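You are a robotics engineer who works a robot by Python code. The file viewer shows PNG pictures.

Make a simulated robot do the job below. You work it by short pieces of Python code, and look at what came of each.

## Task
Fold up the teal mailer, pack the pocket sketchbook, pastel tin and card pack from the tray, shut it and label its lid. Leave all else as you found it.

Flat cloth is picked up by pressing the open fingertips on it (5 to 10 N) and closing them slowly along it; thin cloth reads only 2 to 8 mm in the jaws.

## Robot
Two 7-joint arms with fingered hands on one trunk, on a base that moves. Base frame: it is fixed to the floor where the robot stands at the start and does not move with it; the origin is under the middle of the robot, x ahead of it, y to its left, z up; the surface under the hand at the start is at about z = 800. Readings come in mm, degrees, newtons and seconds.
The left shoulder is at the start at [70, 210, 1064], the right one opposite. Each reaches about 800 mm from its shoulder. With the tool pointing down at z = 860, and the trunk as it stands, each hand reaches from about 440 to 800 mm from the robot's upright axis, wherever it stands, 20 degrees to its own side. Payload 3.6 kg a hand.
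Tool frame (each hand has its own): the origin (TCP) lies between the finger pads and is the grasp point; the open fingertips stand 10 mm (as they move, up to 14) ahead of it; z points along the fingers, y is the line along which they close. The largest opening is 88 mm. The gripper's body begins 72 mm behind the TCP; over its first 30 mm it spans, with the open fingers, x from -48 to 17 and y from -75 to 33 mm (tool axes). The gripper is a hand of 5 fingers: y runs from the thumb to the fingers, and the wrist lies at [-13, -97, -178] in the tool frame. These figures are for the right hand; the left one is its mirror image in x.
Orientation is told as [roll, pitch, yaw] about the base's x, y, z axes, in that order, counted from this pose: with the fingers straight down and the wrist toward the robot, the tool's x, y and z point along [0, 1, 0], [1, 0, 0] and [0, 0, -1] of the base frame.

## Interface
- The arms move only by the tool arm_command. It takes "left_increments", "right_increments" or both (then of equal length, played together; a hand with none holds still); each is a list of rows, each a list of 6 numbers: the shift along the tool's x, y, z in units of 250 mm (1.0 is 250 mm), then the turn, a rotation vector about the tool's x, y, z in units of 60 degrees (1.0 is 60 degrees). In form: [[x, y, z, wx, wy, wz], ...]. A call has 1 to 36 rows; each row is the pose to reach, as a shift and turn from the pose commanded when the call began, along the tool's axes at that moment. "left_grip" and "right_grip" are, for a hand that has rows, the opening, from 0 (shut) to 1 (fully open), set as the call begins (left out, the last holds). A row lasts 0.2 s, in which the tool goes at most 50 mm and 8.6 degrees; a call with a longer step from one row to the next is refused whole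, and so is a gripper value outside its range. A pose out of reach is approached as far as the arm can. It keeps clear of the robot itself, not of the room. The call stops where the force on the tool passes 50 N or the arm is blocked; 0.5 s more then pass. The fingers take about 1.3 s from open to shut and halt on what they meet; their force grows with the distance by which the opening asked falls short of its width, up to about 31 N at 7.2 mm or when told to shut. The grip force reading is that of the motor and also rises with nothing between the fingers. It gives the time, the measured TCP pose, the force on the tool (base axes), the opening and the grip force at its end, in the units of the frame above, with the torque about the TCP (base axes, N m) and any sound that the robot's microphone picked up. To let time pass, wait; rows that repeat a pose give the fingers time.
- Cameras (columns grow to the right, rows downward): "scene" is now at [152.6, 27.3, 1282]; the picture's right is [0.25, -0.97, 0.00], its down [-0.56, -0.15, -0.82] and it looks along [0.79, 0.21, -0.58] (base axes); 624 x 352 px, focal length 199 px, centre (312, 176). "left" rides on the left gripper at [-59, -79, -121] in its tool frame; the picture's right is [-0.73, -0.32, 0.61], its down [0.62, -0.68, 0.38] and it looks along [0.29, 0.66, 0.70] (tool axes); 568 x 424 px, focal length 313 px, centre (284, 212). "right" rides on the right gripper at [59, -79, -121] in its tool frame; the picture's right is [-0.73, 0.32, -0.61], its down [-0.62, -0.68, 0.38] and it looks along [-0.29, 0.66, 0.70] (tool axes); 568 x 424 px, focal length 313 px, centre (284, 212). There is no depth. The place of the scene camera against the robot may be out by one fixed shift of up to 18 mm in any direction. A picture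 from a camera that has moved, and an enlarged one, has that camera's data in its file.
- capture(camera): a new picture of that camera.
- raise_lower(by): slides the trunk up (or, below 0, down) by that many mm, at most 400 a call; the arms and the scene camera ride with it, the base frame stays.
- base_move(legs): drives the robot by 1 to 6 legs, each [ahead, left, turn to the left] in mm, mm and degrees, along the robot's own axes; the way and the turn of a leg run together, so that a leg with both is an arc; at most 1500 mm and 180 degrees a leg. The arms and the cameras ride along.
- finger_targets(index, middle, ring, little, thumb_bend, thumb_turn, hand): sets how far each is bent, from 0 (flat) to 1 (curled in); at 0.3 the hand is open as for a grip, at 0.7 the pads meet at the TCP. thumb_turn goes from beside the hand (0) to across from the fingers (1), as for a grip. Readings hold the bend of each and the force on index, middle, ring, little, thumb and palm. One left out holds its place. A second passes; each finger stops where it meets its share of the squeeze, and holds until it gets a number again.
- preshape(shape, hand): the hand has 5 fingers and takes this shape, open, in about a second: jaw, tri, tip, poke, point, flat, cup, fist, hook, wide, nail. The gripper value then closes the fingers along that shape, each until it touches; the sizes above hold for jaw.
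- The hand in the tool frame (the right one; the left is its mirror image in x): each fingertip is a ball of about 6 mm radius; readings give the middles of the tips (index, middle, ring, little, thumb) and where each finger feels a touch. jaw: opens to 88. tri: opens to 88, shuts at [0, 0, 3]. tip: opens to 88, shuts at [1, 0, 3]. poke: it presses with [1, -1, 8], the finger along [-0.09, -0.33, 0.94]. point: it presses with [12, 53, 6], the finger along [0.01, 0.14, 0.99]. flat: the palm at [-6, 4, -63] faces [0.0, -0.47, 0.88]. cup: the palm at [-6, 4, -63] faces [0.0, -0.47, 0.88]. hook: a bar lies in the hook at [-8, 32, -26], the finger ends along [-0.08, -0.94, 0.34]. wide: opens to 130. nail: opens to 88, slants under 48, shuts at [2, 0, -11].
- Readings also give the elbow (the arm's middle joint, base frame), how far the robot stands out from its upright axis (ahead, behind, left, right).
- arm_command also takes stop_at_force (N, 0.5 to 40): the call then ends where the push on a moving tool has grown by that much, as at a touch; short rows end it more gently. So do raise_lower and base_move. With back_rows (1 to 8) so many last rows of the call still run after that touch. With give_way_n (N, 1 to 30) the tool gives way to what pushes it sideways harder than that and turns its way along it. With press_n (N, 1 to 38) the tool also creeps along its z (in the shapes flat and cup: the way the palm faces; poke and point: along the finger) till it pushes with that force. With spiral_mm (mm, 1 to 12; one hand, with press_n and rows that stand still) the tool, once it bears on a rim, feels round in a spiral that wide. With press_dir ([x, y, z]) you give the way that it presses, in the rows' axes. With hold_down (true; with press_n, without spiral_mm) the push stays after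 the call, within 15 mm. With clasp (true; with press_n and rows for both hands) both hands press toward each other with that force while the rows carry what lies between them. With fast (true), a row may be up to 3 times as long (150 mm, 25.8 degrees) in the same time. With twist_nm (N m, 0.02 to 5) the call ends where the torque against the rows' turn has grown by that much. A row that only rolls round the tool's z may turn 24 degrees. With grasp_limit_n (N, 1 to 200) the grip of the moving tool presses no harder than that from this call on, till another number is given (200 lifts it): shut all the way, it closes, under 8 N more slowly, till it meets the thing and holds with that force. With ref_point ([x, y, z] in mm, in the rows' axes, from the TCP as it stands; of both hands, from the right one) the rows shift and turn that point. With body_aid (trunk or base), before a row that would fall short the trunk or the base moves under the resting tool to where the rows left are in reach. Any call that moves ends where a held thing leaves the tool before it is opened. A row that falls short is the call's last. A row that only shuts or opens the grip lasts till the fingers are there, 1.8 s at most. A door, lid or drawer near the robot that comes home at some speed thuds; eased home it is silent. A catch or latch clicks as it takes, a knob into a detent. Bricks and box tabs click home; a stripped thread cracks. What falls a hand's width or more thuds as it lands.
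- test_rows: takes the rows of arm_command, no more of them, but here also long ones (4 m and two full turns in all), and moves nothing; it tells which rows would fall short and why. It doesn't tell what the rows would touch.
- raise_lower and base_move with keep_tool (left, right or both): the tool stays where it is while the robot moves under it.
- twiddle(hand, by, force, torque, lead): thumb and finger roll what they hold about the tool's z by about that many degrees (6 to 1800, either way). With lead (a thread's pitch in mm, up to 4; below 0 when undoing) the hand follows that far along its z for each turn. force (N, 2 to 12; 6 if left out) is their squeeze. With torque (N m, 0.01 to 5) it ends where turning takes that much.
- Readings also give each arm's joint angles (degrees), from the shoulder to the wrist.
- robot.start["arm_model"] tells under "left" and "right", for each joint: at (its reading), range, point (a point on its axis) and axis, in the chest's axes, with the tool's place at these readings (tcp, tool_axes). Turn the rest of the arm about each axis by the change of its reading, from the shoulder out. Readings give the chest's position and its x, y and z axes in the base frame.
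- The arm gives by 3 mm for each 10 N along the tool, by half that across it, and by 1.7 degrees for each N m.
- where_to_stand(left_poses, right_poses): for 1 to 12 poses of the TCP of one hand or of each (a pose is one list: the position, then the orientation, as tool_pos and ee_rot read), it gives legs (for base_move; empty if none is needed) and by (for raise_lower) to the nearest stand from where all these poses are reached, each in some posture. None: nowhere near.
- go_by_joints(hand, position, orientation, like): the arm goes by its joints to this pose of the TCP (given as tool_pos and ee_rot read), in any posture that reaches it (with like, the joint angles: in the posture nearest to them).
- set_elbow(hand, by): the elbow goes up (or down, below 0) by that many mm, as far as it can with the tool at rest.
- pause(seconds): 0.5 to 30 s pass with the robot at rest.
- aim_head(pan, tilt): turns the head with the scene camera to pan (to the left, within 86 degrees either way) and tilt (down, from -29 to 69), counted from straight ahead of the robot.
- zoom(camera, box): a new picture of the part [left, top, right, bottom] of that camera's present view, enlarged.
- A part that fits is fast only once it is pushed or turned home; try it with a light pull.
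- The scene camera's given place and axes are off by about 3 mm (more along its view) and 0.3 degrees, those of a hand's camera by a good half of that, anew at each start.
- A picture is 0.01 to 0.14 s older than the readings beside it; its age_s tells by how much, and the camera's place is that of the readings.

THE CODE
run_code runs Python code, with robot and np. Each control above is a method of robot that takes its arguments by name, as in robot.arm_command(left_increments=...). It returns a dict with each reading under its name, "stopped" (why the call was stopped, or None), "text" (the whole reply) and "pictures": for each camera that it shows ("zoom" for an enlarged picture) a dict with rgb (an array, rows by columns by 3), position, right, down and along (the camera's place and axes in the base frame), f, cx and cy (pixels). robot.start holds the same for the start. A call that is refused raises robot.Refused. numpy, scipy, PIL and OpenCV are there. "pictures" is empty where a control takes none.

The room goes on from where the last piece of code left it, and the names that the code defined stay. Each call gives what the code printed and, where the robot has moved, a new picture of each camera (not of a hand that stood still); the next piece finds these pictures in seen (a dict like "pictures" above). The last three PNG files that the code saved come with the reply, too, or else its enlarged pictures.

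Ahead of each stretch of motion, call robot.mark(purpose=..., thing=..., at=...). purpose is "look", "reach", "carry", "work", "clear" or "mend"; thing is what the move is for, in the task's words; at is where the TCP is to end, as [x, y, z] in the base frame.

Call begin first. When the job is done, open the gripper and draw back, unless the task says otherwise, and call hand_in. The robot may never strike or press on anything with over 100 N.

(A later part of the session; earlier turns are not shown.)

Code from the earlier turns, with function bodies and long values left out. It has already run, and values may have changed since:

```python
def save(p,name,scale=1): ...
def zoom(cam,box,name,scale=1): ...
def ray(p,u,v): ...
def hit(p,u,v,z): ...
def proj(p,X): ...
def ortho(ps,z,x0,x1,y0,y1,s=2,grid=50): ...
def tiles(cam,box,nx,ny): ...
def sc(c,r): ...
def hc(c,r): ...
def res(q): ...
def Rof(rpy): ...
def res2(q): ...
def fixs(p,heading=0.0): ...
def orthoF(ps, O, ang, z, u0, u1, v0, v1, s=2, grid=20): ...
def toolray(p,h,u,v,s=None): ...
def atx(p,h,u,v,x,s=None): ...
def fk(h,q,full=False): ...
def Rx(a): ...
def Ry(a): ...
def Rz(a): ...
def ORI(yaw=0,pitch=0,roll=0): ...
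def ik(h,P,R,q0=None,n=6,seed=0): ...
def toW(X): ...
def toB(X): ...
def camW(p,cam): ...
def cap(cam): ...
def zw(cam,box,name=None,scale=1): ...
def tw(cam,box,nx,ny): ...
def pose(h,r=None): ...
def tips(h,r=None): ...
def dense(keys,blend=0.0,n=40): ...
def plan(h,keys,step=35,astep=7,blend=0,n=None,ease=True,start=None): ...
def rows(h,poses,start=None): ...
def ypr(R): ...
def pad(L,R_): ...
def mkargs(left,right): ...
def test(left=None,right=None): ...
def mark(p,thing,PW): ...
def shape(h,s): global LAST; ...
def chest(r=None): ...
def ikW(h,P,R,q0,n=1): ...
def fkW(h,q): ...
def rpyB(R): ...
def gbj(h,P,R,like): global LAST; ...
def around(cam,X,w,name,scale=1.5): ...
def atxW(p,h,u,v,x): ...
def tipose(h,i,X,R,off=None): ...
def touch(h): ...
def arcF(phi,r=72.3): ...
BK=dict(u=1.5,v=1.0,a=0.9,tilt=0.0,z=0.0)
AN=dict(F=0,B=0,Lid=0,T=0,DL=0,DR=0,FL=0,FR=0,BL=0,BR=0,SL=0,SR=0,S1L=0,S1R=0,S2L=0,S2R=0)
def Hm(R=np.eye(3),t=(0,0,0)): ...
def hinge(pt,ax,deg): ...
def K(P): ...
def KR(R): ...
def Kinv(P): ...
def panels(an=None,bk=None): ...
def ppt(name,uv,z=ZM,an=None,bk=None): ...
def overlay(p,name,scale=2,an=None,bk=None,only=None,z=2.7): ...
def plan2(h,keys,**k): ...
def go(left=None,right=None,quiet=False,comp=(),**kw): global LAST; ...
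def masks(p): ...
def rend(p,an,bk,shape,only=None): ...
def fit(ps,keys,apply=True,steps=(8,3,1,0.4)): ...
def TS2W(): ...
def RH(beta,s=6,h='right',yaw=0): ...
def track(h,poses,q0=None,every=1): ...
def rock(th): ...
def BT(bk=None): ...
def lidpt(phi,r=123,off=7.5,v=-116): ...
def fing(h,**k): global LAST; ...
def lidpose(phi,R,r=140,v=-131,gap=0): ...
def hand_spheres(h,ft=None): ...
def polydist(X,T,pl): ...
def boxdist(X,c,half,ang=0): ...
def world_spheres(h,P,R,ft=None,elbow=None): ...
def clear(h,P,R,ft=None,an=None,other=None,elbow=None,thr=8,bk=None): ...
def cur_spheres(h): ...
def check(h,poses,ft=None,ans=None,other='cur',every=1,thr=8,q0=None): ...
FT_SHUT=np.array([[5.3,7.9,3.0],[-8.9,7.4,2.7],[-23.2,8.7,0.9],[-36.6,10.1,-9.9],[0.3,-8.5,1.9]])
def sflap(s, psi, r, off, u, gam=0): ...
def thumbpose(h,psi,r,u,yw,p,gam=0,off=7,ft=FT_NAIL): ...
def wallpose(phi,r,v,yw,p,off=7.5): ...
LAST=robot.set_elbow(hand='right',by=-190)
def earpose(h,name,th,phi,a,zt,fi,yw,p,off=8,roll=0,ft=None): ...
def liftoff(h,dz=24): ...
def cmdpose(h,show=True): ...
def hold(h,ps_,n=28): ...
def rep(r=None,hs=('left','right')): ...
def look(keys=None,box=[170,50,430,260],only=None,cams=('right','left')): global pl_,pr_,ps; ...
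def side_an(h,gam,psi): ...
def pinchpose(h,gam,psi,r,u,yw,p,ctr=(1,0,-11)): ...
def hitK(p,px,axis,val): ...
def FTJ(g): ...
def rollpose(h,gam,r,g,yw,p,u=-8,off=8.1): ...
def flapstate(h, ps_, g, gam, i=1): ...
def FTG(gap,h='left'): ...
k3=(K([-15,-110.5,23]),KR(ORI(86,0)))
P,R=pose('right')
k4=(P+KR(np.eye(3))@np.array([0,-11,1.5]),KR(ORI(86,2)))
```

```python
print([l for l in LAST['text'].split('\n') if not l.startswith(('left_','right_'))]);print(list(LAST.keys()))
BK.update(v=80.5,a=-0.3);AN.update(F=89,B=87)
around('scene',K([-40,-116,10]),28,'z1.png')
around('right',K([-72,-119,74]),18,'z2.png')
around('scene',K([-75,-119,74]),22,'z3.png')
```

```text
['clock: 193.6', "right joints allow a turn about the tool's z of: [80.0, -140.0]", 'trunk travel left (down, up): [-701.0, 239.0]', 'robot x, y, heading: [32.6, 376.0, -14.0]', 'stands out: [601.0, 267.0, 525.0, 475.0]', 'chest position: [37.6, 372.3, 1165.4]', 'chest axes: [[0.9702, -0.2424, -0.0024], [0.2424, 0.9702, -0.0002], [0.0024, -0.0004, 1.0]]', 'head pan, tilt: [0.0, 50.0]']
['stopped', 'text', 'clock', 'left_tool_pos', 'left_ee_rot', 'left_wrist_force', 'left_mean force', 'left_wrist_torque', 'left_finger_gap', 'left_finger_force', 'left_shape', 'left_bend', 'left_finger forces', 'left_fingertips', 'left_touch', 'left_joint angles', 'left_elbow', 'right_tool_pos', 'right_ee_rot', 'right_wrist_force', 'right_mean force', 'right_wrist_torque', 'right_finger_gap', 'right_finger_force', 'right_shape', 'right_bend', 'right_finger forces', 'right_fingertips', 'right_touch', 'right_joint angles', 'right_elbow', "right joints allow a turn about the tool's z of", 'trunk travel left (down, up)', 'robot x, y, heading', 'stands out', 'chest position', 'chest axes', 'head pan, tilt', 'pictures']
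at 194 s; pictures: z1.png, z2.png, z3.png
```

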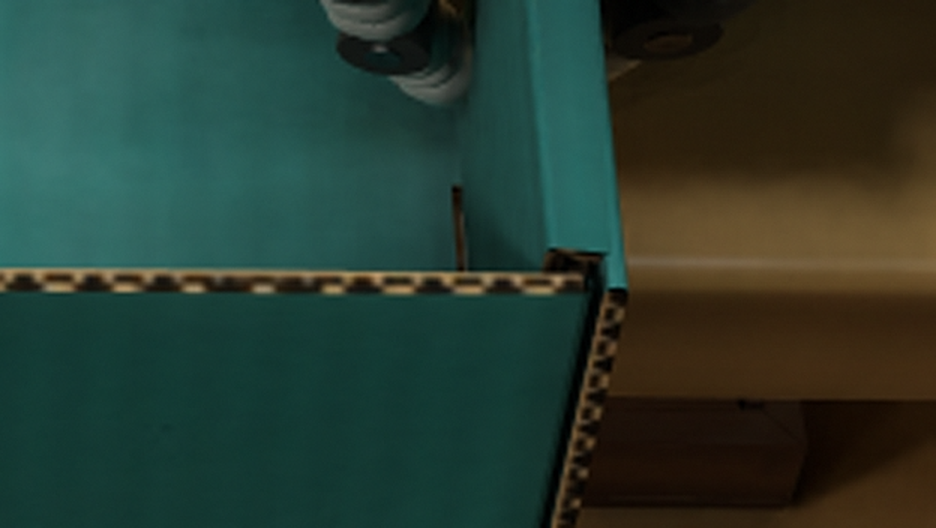

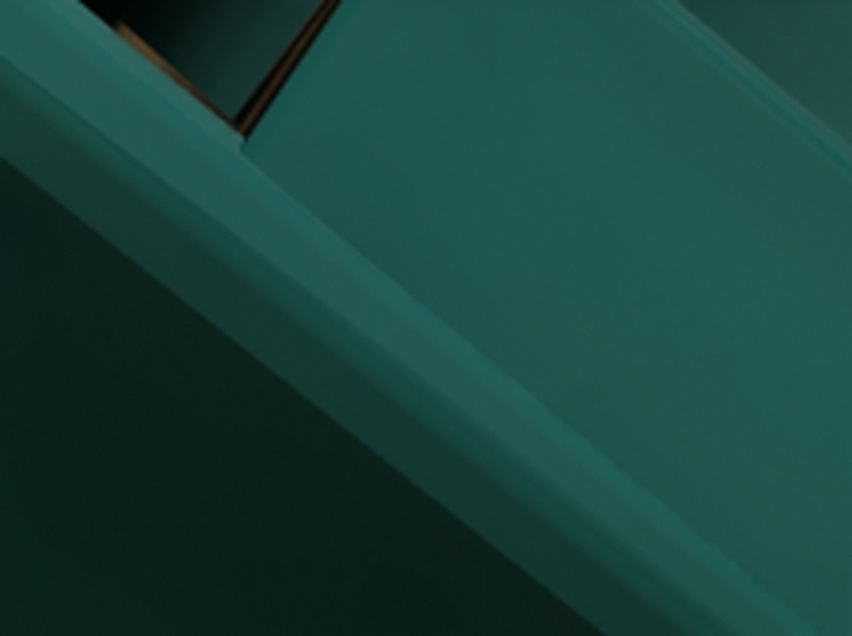

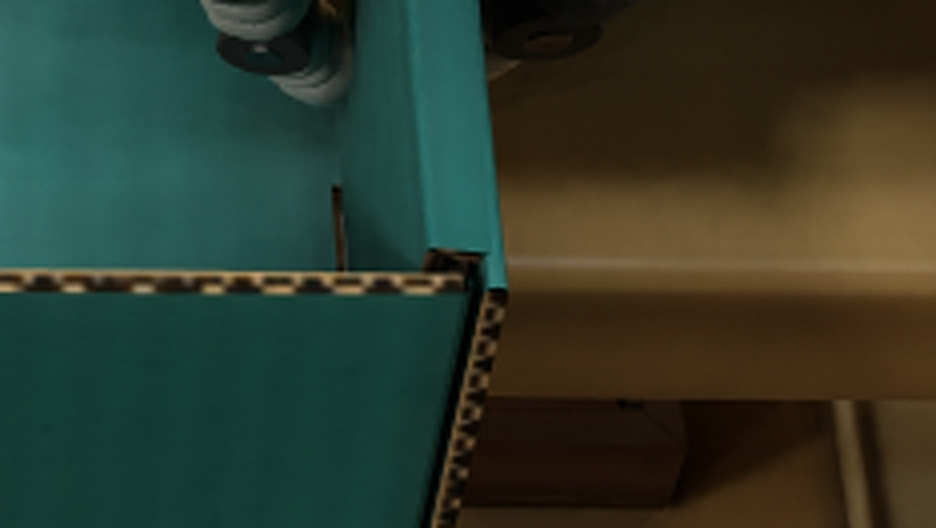

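```python
P,R=pose('right');k5=(P+[0,0,-1.5],KR(ORI(86,-3)))
go(right=plan('right',[k5],n=2,ease=False)+[k5]*4,press_n=14,press_dir=[float(x) for x in R.T@np.array([0,0,-1.])])
print([l for l in LAST['text'].split('\n') if not l.startswith(('left_','right_'))])
print(Kinv(tips('right')).round(0).tolist(),LAST['right_touch'])
around('scene',K([-40,-116,10]),28,'z1.png');around('scene',K([0,0,40]),170,'z2.png')
```

```text
t 195.2 stopped: None
  right P [-157.   -43.6   21.7] ypr [85.4 -2.7 -0.1] F [-0.2 -0.5 13.7] gap 13.0 ff [16.3, 6.7, 2.6, 2.2, 27.7, 0.0] q [ 58  42 -77 100  84 -56 -35]
['clock: 195.2', "right joints allow a turn about the tool's z of: [80.0, -100.0]", 'trunk travel left (down, up): [-701.0, 239.0]', 'robot x, y, heading: [32.6, 376.0, -14.0]', 'stands out: [601.0, 267.0, 524.0, 465.0]', 'chest position: [36.3, 373.8, 1165.1]', 'chest axes: [[0.9702, -0.2423, -0.0009], [0.2423, 0.9702, -0.0004], [0.001, 0.0002, 1.0]]', 'head pan, tilt: [0.0, 50.0]']
[[-16.0, -114.0, 19.0], [-6.0, -113.0, 20.0], [8.0, -113.0, 22.0], [22.0, -113.0, 32.0], [-15.0, -130.0, 21.0]] [[0.9, 6.9, 1.3], [-9.0, 8.0, 0.9], [-23.5, 9.3, -0.8], [-36.7, 10.2, -9.6], [-0.6, -2.0, 0.0]]
at 195 s; pictures: scene, right, z1.png, z2.png
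```

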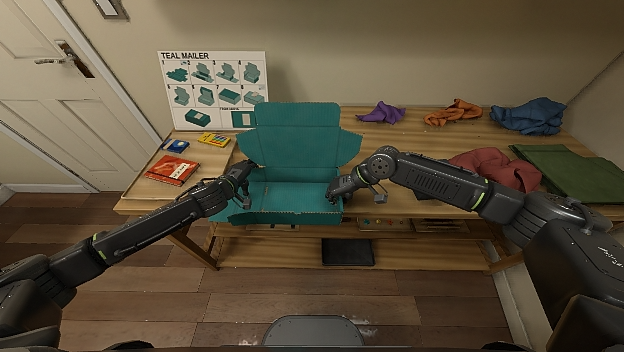

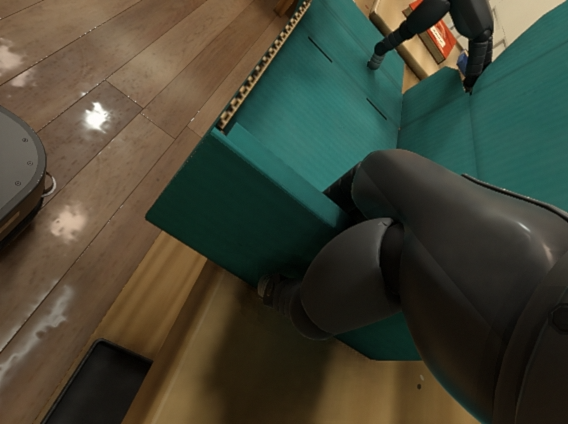

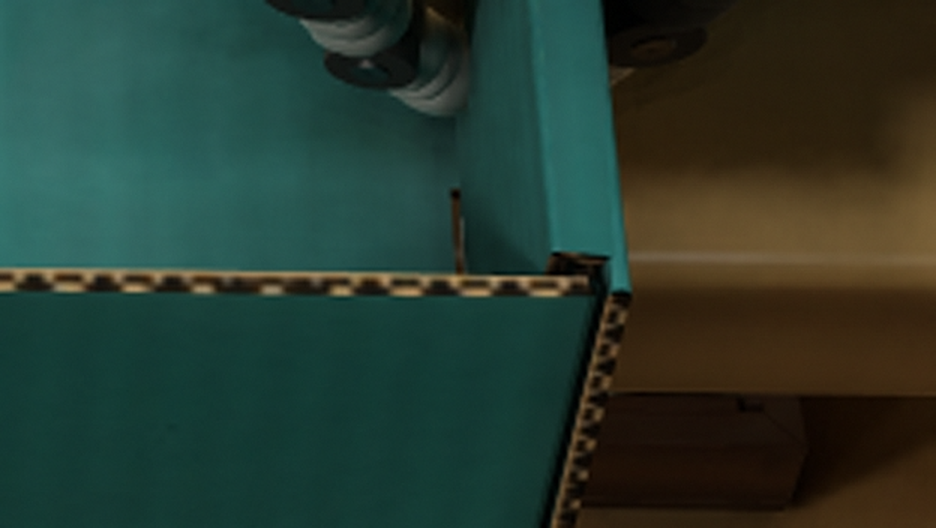

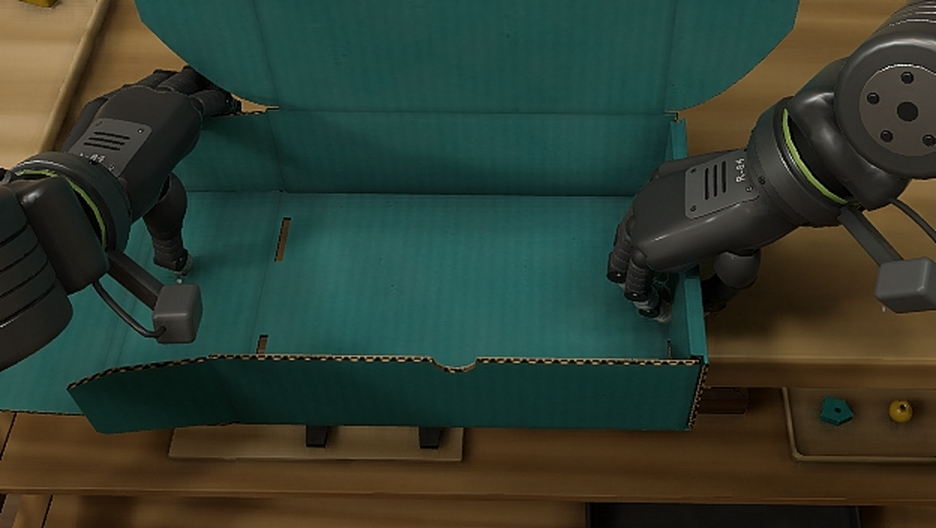

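```python
mark('clear','mailer right side flap',pose('right')[0])
P,R=pose('right');k6=(P+KR(np.eye(3))@np.array([0,3,1.5]),R)
go(right=[k6]*3,right_grip=0.36,comp=['right'])
print([l for l in LAST['text'].split('\n') if not l.startswith(('left_','right_'))])
print(Kinv(tips('right')).round(0).tolist(),LAST['right_touch'])
around('scene',K([-40,-116,10]),28,'z1.png');around('scene',K([0,0,40]),170,'z2.png')
```

```text
cmd offset right [ 0.5 -1.8 -7. ]
t 197.2 stopped: None
  right P [-157.   -40.7   23.5] ypr [85.2 -3.   0. ] F [ 0.2 -0.1  0.6] gap 30.9 ff [0.1, 0.0, 0.0, 0.1, 0.0, 0.0] q [ 58  42 -77 101  83 -56 -34]
   > heard: click, click
['clock: 197.2', "right joints allow a turn about the tool's z of: [80.0, -100.0]", 'trunk travel left (down, up): [-701.0, 239.0]', 'robot x, y, heading: [32.6, 376.0, -14.0]', 'stands out: [601.0, 267.0, 525.0, 464.0]', 'chest position: [38.3, 372.3, 1165.2]', 'chest axes: [[0.9702, -0.2424, -0.0025], [0.2424, 0.9702, -0.0003], [0.0025, -0.0004, 1.0]]', 'head pan, tilt: [0.0, 50.0]', 'heard: click, click']
Traceback (most recent call last):
  File "code95", line 5, in <module>
    print(Kinv(tips('right')).round(0).tolist(),LAST['right_touch'])
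                                                ~~~~^^^^^^^^^^^^^^^
KeyError: 'right_touch'
at 197 s; pictures: scene, right
```

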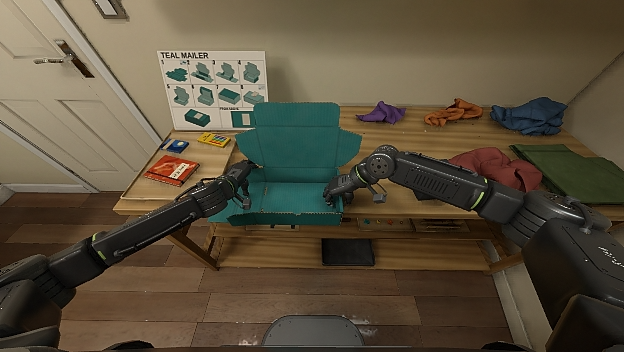

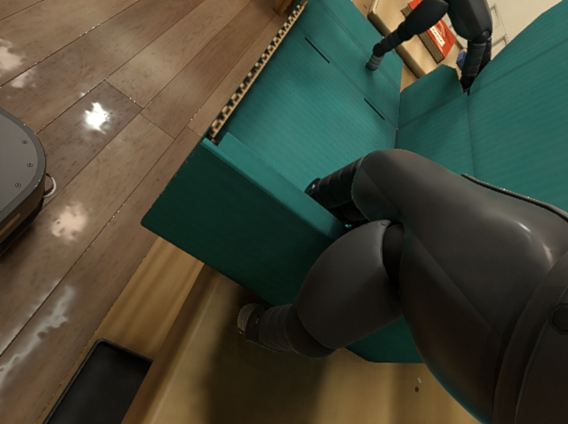

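```python
around('scene',K([-40,-116,10]),28,'z3.png')
AN.update(SR=90,S1R=90,S2R=90,FR=90,BR=90)
ps=zw('scene',[170,50,430,260]);pr_=cap('right');pl_=cap('left')
fit([ps,pl_],['u','v','a','B','F'])
overlay(ps,'z1.png',2.2);overlay(pl_,'z2.png',2);rep()
```

```text
fit {'u': -142.6, 'v': 84.0, 'a': -0.7, 'B': 86.2, 'F': 77.6} cost 14203
t 197.2 stopped: None
  left P [-72.5 239.9  32. ] ypr [-11.6  24.6  -0.2] F [ 0.2 -0.   1.3] gap 76.9 ff [0.8, 0.0, 0.1, 0.0, 0.5, 0.0] q [ 30  55 -56 111   1 -40  64]
  right P [-157.   -40.7   23.5] ypr [85.2 -3.   0. ] F [ 0.2 -0.1  0.6] gap 30.9 ff [0.1, 0.0, 0.0, 0.1, 0.0, 0.0] q [ 58  42 -77 101  83 -56 -34]
   > heard: click, click
at 197 s; pictures: z3.png, z1.png, z2.png
```

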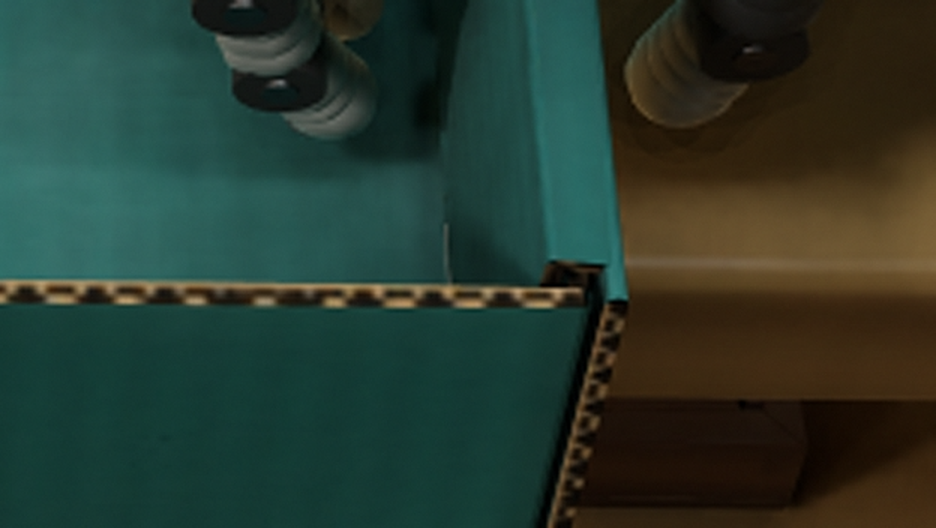

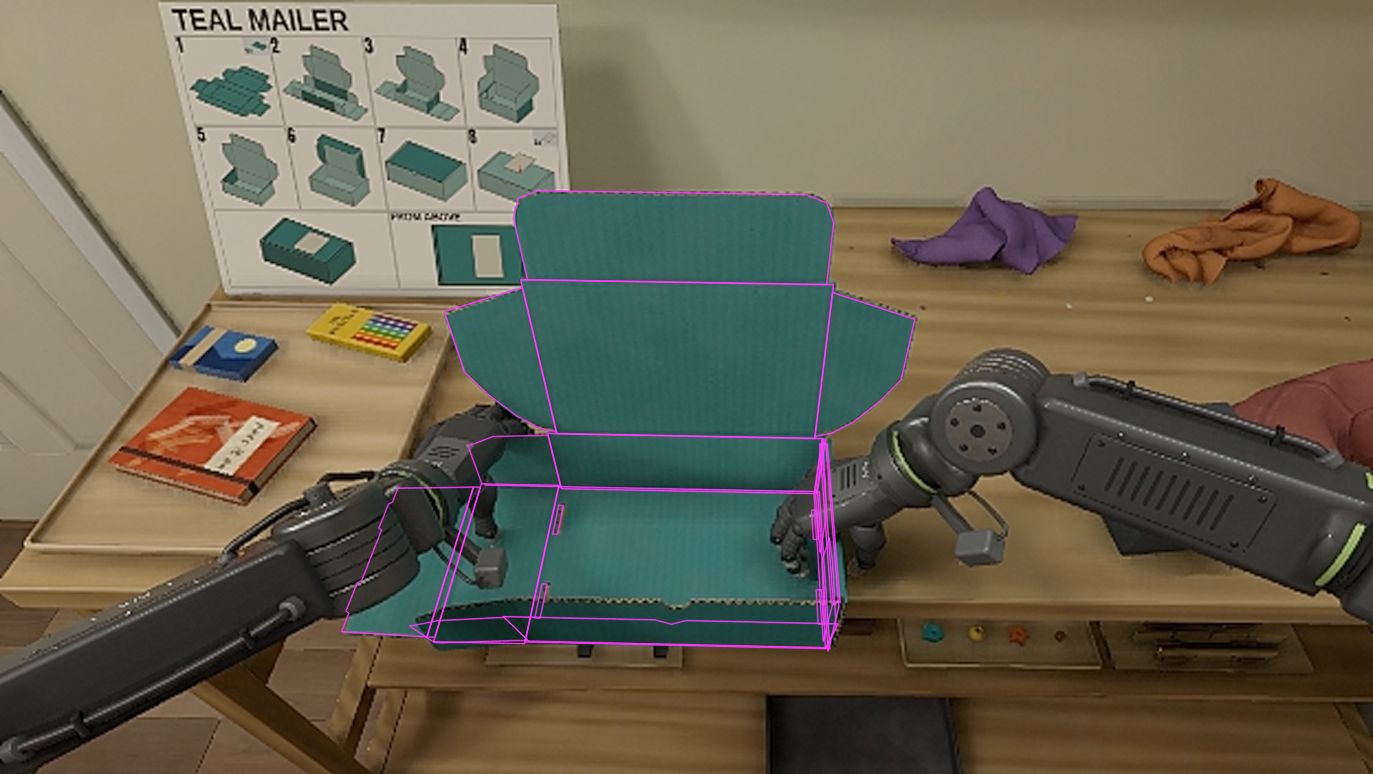

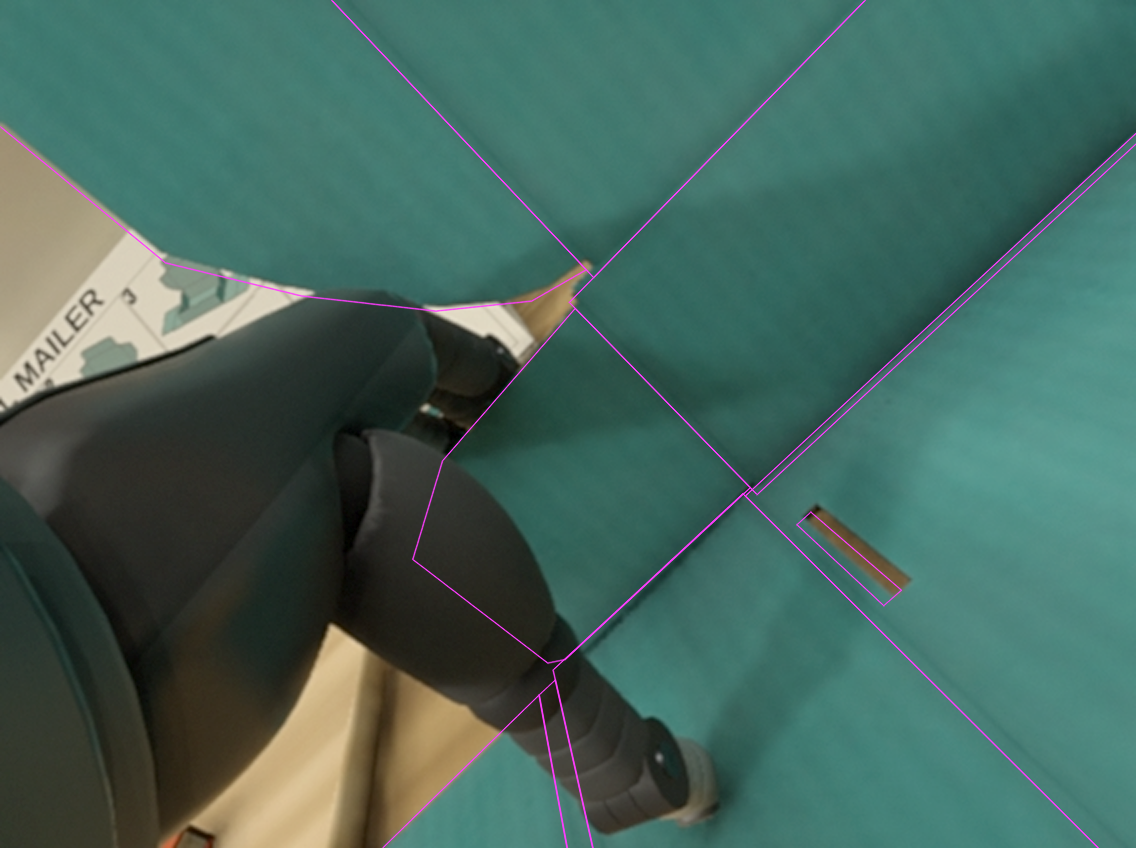

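```python
BK.update(u=-142.5,v=81,a=-0.5);AN.update(F=89,B=87)
P,R=pose('right');print(Kinv(tips('right')).round(0).tolist())
d=lambda *x: KR(np.eye(3))@np.array(x,float)
R90=KR(ORI(88,0))
push=-( Kinv(tips('right'))[1][1]-(-114.65+6))   # travel until the fingers touch the flap
print(push)
k=[(P+d(14,push+2,3),R90),(P+d(14,push-18,3),R90)]
r1=plan('right',k,step=9)
k2=[(P+d(14,push-10,20),R90),(P+d(16,push-6,72),KR(ORI(84,4)))]
r2=plan('right',k2,start=k[-1],blend=6,step=30)
Pl,Rl=pose('left');l1=[(Pl+d(4,0,4),Rl),(Pl+d(7,0,7),Rl)]
t=test(left=l1+[l1[-1]]*(len(r1+r2)-2),right=r1+r2)
mark('carry','mailer',k[-1][0])
go(left=l1,right=r1+r2)
BK['v']-=18
ps=zw('scene',[170,50,430,260]);pr_=cap('right');pl_=cap('left')
fit([ps,pl_,pr_],['u','v','a','B'])
overlay(ps,'z1.png',2.2);overlay(pr_,'z2.png',2);overlay(pl_,'z3.png',2)
```

```text
[[-17.0, -99.0, 20.0], [-2.0, -102.0, 19.0], [11.0, -102.0, 22.0], [23.0, -99.0, 33.0], [-15.0, -144.0, 22.0]]
-6.726123828195341
TEST every row is in reach
left fingertips at the last pose, as now bent (base frame): [[652.0, 415.0, 852.0], [662.0, 426.0, 854.0], [670.0, 438.0, 858.0], [671.0, 450.0, 875.0], [578.0, 458.0, 819.0]]
right fingertips at the last pose, as now bent (base frame): [[479.0, 194.0, 894.0], [493.0, 187.0, 894.0], [505.0, 183.0, 897.0], [517.0, 180.0, 907.0], [468.0, 151.0, 891.0]]
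t 200.3 stopped: None
  left P [-66.9 240.2  38.7] ypr [-11.6  24.6  -0.2] F [ 0.5  0.  -0.2] gap 78.4 ff [0.1, 0.1, 0.0, 0.1, 0.0, 0.1] q [ 31  55 -56 111   3 -41  63]
  right P [-139.2  -51.5   94.2] ypr [83.6  4.1  0.1] F [-0.3  0.4  0.1] gap 31.3 ff [0.0, 0.0, 0.0, 0.0, 0.0, 0.0] q [ 60  46 -69 103  93 -58 -37]
fit {'u': -139.7, 'v': 65.5, 'a': 0.3, 'B': 86.9} cost 20322
at 200 s; pictures: scene, right, left, z1.png, z2.png, z3.png
```

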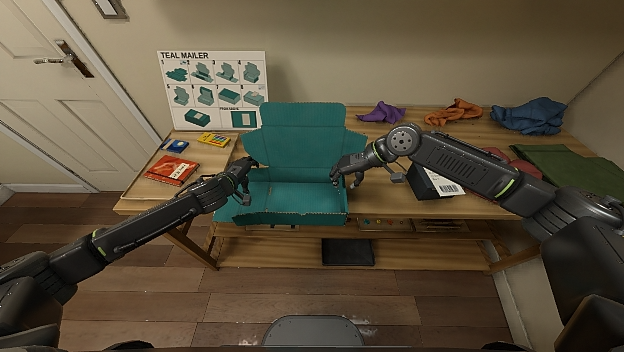

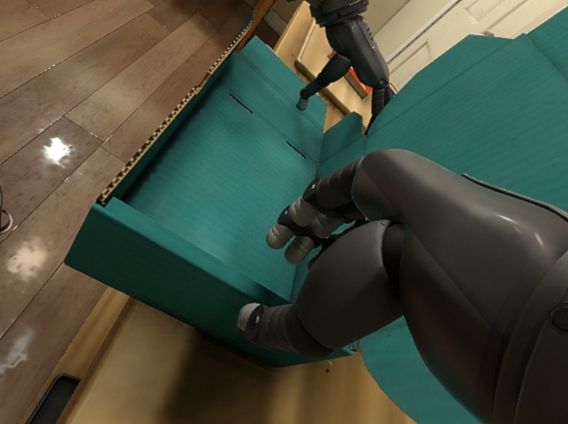

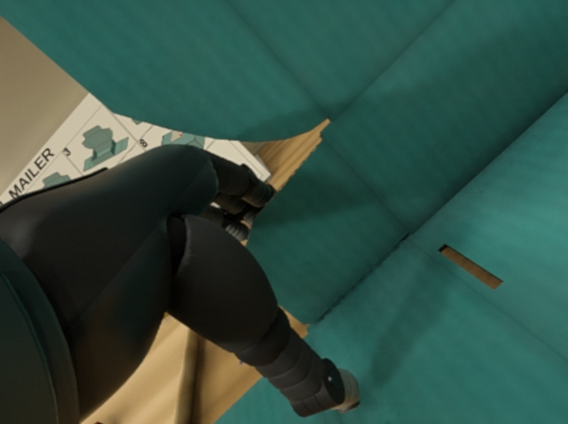

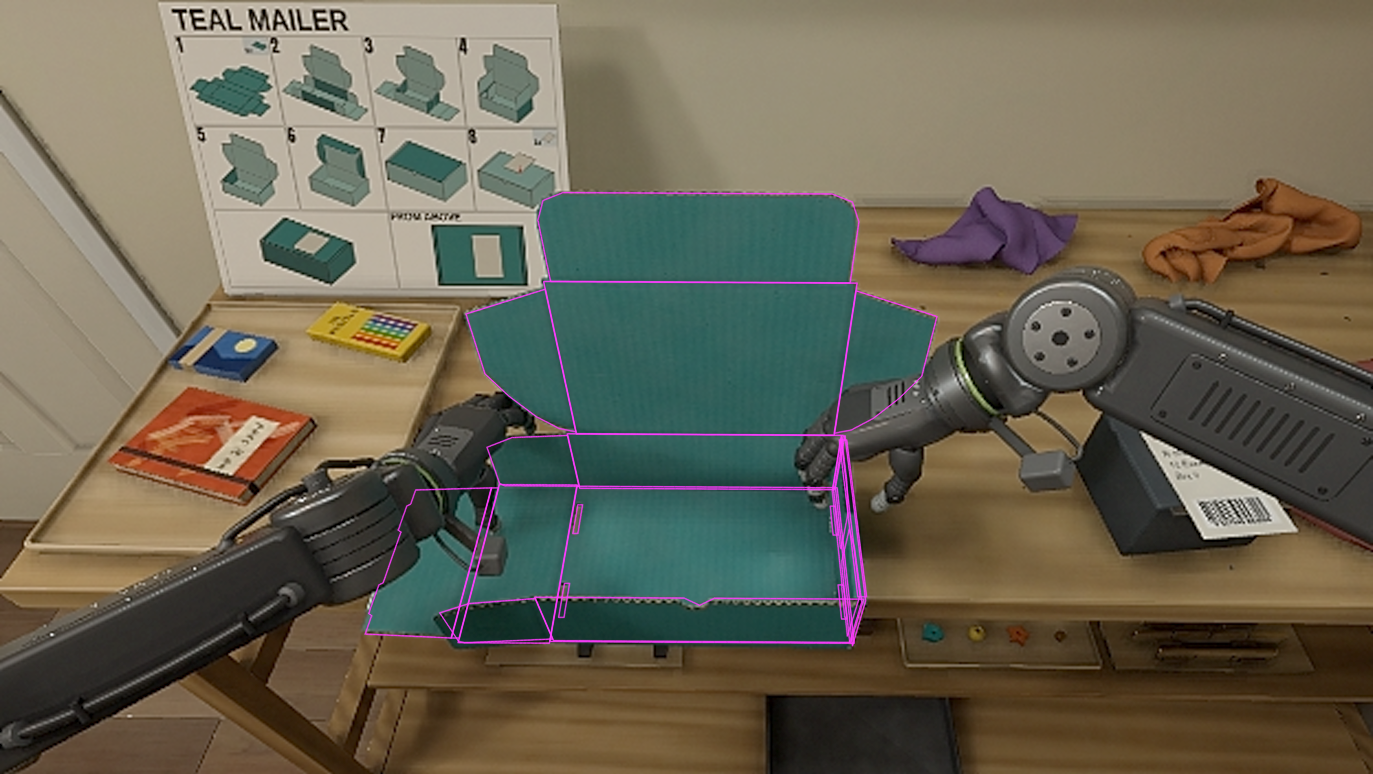

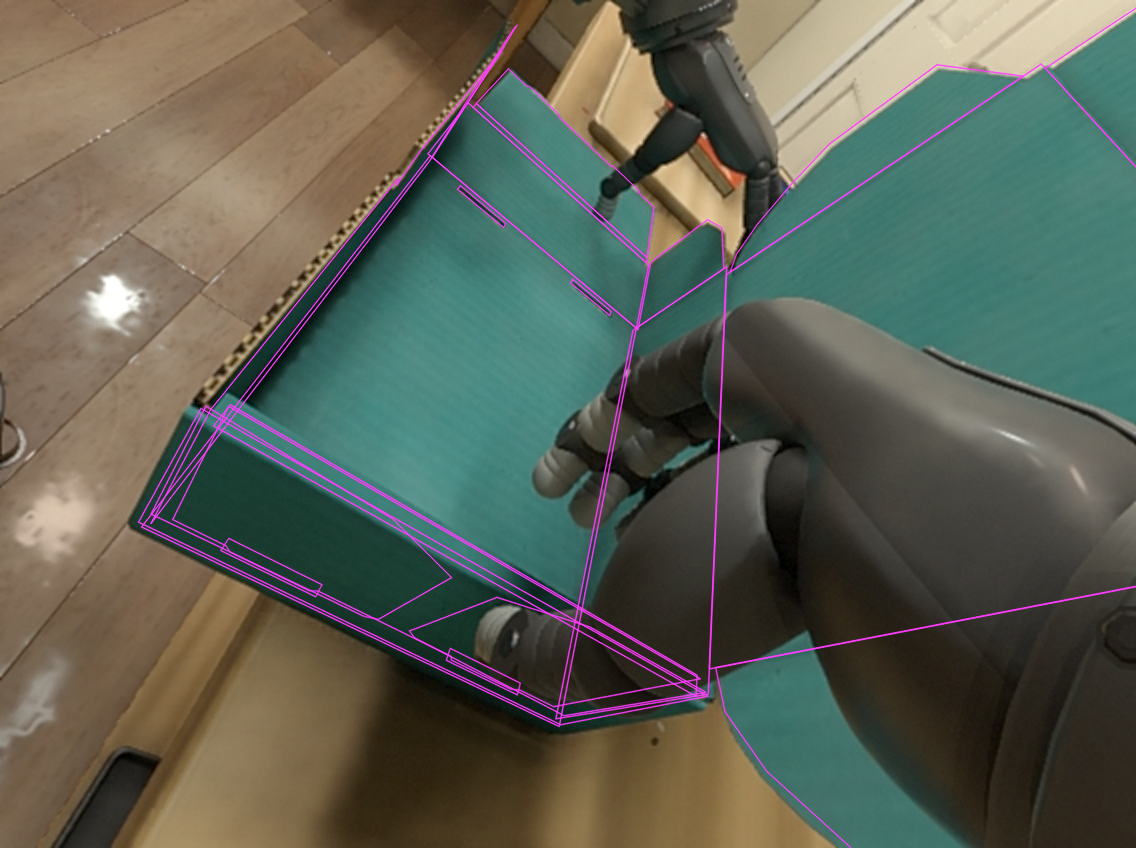

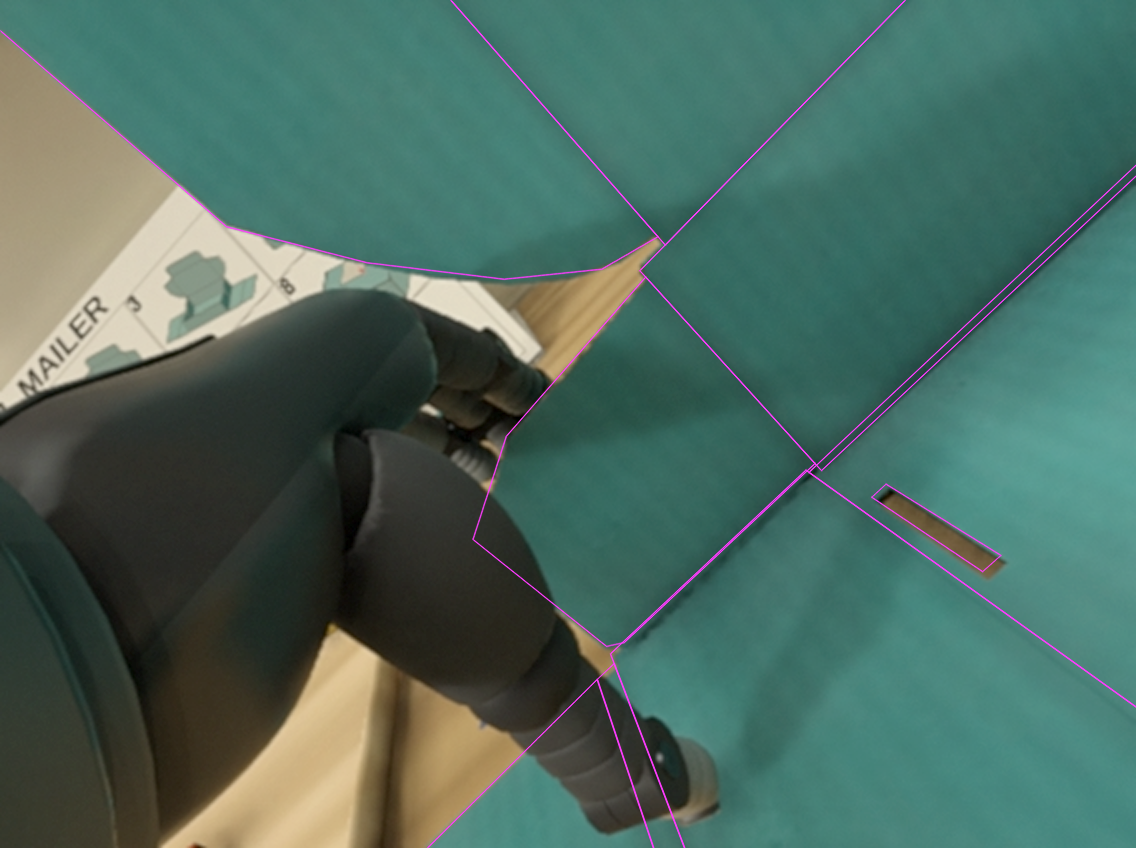

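```python
BK.update(u=-141,v=65.5,a=0.3)
RH_=KR(ORI(79,8));PH=K([12,-48,2.7+6.8])-RH_@FT_SHUT[4]
k=[(K([8,-62,94]),KR(ORI(81,6))),(PH+[0,0,45],RH_),(PH+[0,0,3],RH_)]
r1=plan('right',k,blend=22,step=30)
q=check('right',r1,FTG(14,'right'),thr=6)
t=test(right=r1)
mark('reach','mailer floor',PH)
go(right=r1,right_grip=0.04,quiet=True);hold('right',(PH,RH_),26)
ft35=FTG(35)
specL=[(0,87,57,52,14,22,9),(14,88,56,52,16,21,7.5),(30,88,55,51,17,20,7.5),(48,88,55,51,16,19,7.5),(66,87,55,51,14,18,7.5),(84,86,56,51,11,17,8),(102,85,57,52,9,17,8.5),(118,84,58,53,8,17,9),(133,84,58,54,8,17,10)]
eL=[earpose('left','BL',th,ph,a,z,0,yw,p,off,ft=ft35) for th,ph,a,z,yw,p,off in specL]
print(Kinv(pose('left')[0]).round(0),Kinv(eL[0][0][0]).round(0),Kinv(tips('left'))[0].round(0))
q=check('left',[x[0] for x in eL],ft35,[x[1] for x in eL],thr=6)
```

```text
0 [-137.  -37.   94.] q [ 71  45 -83 102  98 -50 -35]  []
1 [-134.  -10.   93.] q [ 70  42 -82 101  94 -49 -31]  []
2 [-130.   12.   79.] q [ 67  38 -81  99  90 -47 -28]  []
3 [-128.   23.   55.] q [ 62  36 -79  96  87 -45 -29]  []
4 [-127.   26.   28.] q [ 58  34 -77  93  85 -44 -31]  []
5 [-127.   26.   16.] q [ 56  34 -77  92  85 -44 -33]  ['base-tip4 2', 'base-tip0 5', 'base-tip1 5', 'table-tip4 4']
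TEST every row is in reach
right fingertips at the last pose, as now bent (base frame): [[512.0, 265.0, 817.0], [525.0, 259.0, 817.0], [538.0, 252.0, 820.0], [549.0, 248.0, 830.0], [498.0, 223.0, 811.0]]
t 203.4 stopped: None
  right P [-126.    22.8   13.7] ypr [79.6  7.9 -0.1] F [-2.4 -5.8 25.7] gap 5.9 ff [0.0, 0.0, 0.0, 0.0, 26.3, 0.0] q [ 54  33 -74  91  84 -46 -35]
   > right_still pressing with: 26
[ 12.5 -48.8  12.1]
[ 72. 174.  40.] [ 69. 187.  47.] [108. 161.  54.]
0 [-73. 253.  47.] q [ 29  56 -51 111  15 -39  52]  ['BL-f0 -0', 'BL-tip0 2', 'BL-tip1 5']
1 [-89. 253.  48.] q [ 28  59 -51 113  16 -38  51]  ['BL-f0 -1', 'BL-tip0 0']
2 [-104.  248.   47.] q [ 28  61 -52 116  16 -39  52]  ['BL-f0 -1', 'BL-tip0 0']
3 [-119.  239.   47.] q [ 29  61 -55 120  14 -43  56]  ['BL-f0 -1', 'BL-tip0 0']
4 [-130.  225.   48.] q [ 31  60 -59 123  10 -49  61]  ['BL-f0 -0', 'BL-tip0 0']
5 [-137.  208.   48.] q [ 35  58 -64 125   8 -56  67]  ['BL-f0 0', 'BL-tip0 1']
6 [-139.  190.   49.] q [ 37  55 -67 126   5 -62  69]  ['BL-f0 1', 'BL-tip0 1']
7 [-136.  174.   50.] q [ 40  52 -69 125   5 -66  71]  ['BL-f0 2', 'BL-tip0 2']
8 [-130.  161.   51.] q [ 43  49 -72 123   5 -67  72]  ['BL-tip0 3', 'BL-f0 3']
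at 203 s; pictures: scene, right
```

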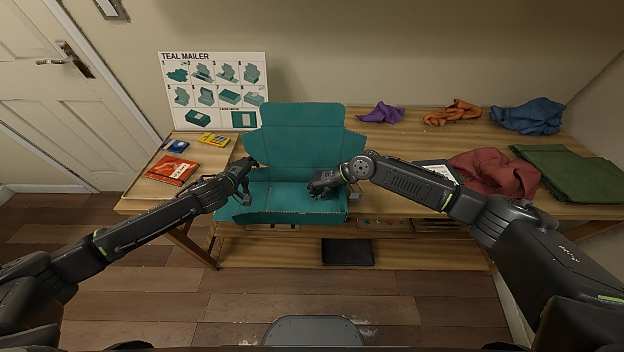

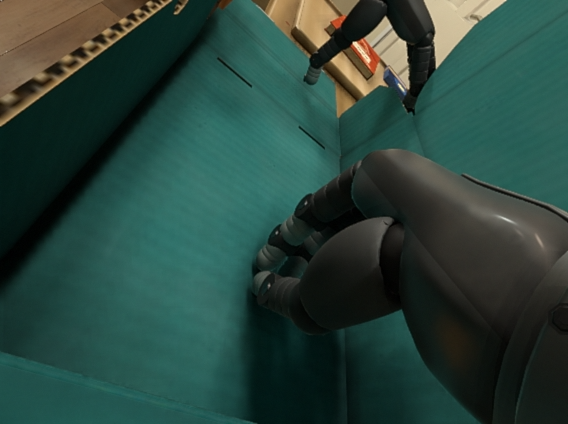

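```python
specL=[(0,87,54,52,14,22,10),(14,89,55,52,16,21,7.5),(30,89,55,51,17,20,7.5),(48,89,55,51,16,19,7.5),(66,88,55,51,14,18,7.5),(84,86,56,51,11,17,8),(102,85,57,52,9,17,8),(118,84,58,52,8,17,8),(132,83,58,52,8,17,8),(143,83,58,52,8,17,8)]
eL=[earpose('left','BL',th,ph,a,z,0,yw,p,off,ft=ft35) for th,ph,a,z,yw,p,off in specL]
q=check('left',[x[0] for x in eL[-2:]],ft35,[x[1] for x in eL[-2:]],thr=6)
l1=[eL[0][0]]*2+plan('left',[x[0] for x in eL[1:]],start=eL[0][0],step=14,astep=4)
l1[0]=((pose('left')[0]+eL[0][0][0])/2+[3,0,0],eL[0][0][1])
l1+=[l1[-1]]*4
t=test(left=l1)
if 'every row' in t['text']:
    mark('work','mailer back-left ear',l1[-1][0])
    go(left=l1,left_grip=35/130)
    print(LAST['left_shape'],LAST['left_fingertips'])
    AN.update(BL=140,B=84);look(['B'])
```

```text
0 [-128.  160.   49.] q [ 42  49 -72 123   5 -67  72]  ['BL-tip0 1', 'BL-f0 1']
1 [-121.  152.   49.] q [ 45  47 -74 121   5 -67  73]  ['BL-tip0 1', 'BL-f0 1']
TEST every row is in reach
left fingertips at the last pose, as now bent (base frame): [[585.0, 344.0, 858.0], [593.0, 356.0, 859.0], [600.0, 368.0, 862.0], [603.0, 380.0, 880.0], [503.0, 383.0, 836.0]]
t 208.3 stopped: None
  left P [-116.1  152.    49.7] ypr [-7.7 17.2 -0.1] F [-0.6  0.5 -0.9] gap 35.6 ff [0.7, 0.1, 0.1, 0.1, 0.0, 0.0] q [ 34  43 -61 121   4 -68  63]
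   > right_still pressing with: 26
wide [[-5.2, 23.7, 3.2], [9.1, 23.3, 3.2], [22.8, 24.0, -0.3], [36.1, 25.1, -9.9], [0.7, -23.1, 2.5]]
fit {'B': 86.2} cost 16325
at 208 s; pictures: scene, left, z1.png, z2.png, z3.png
```

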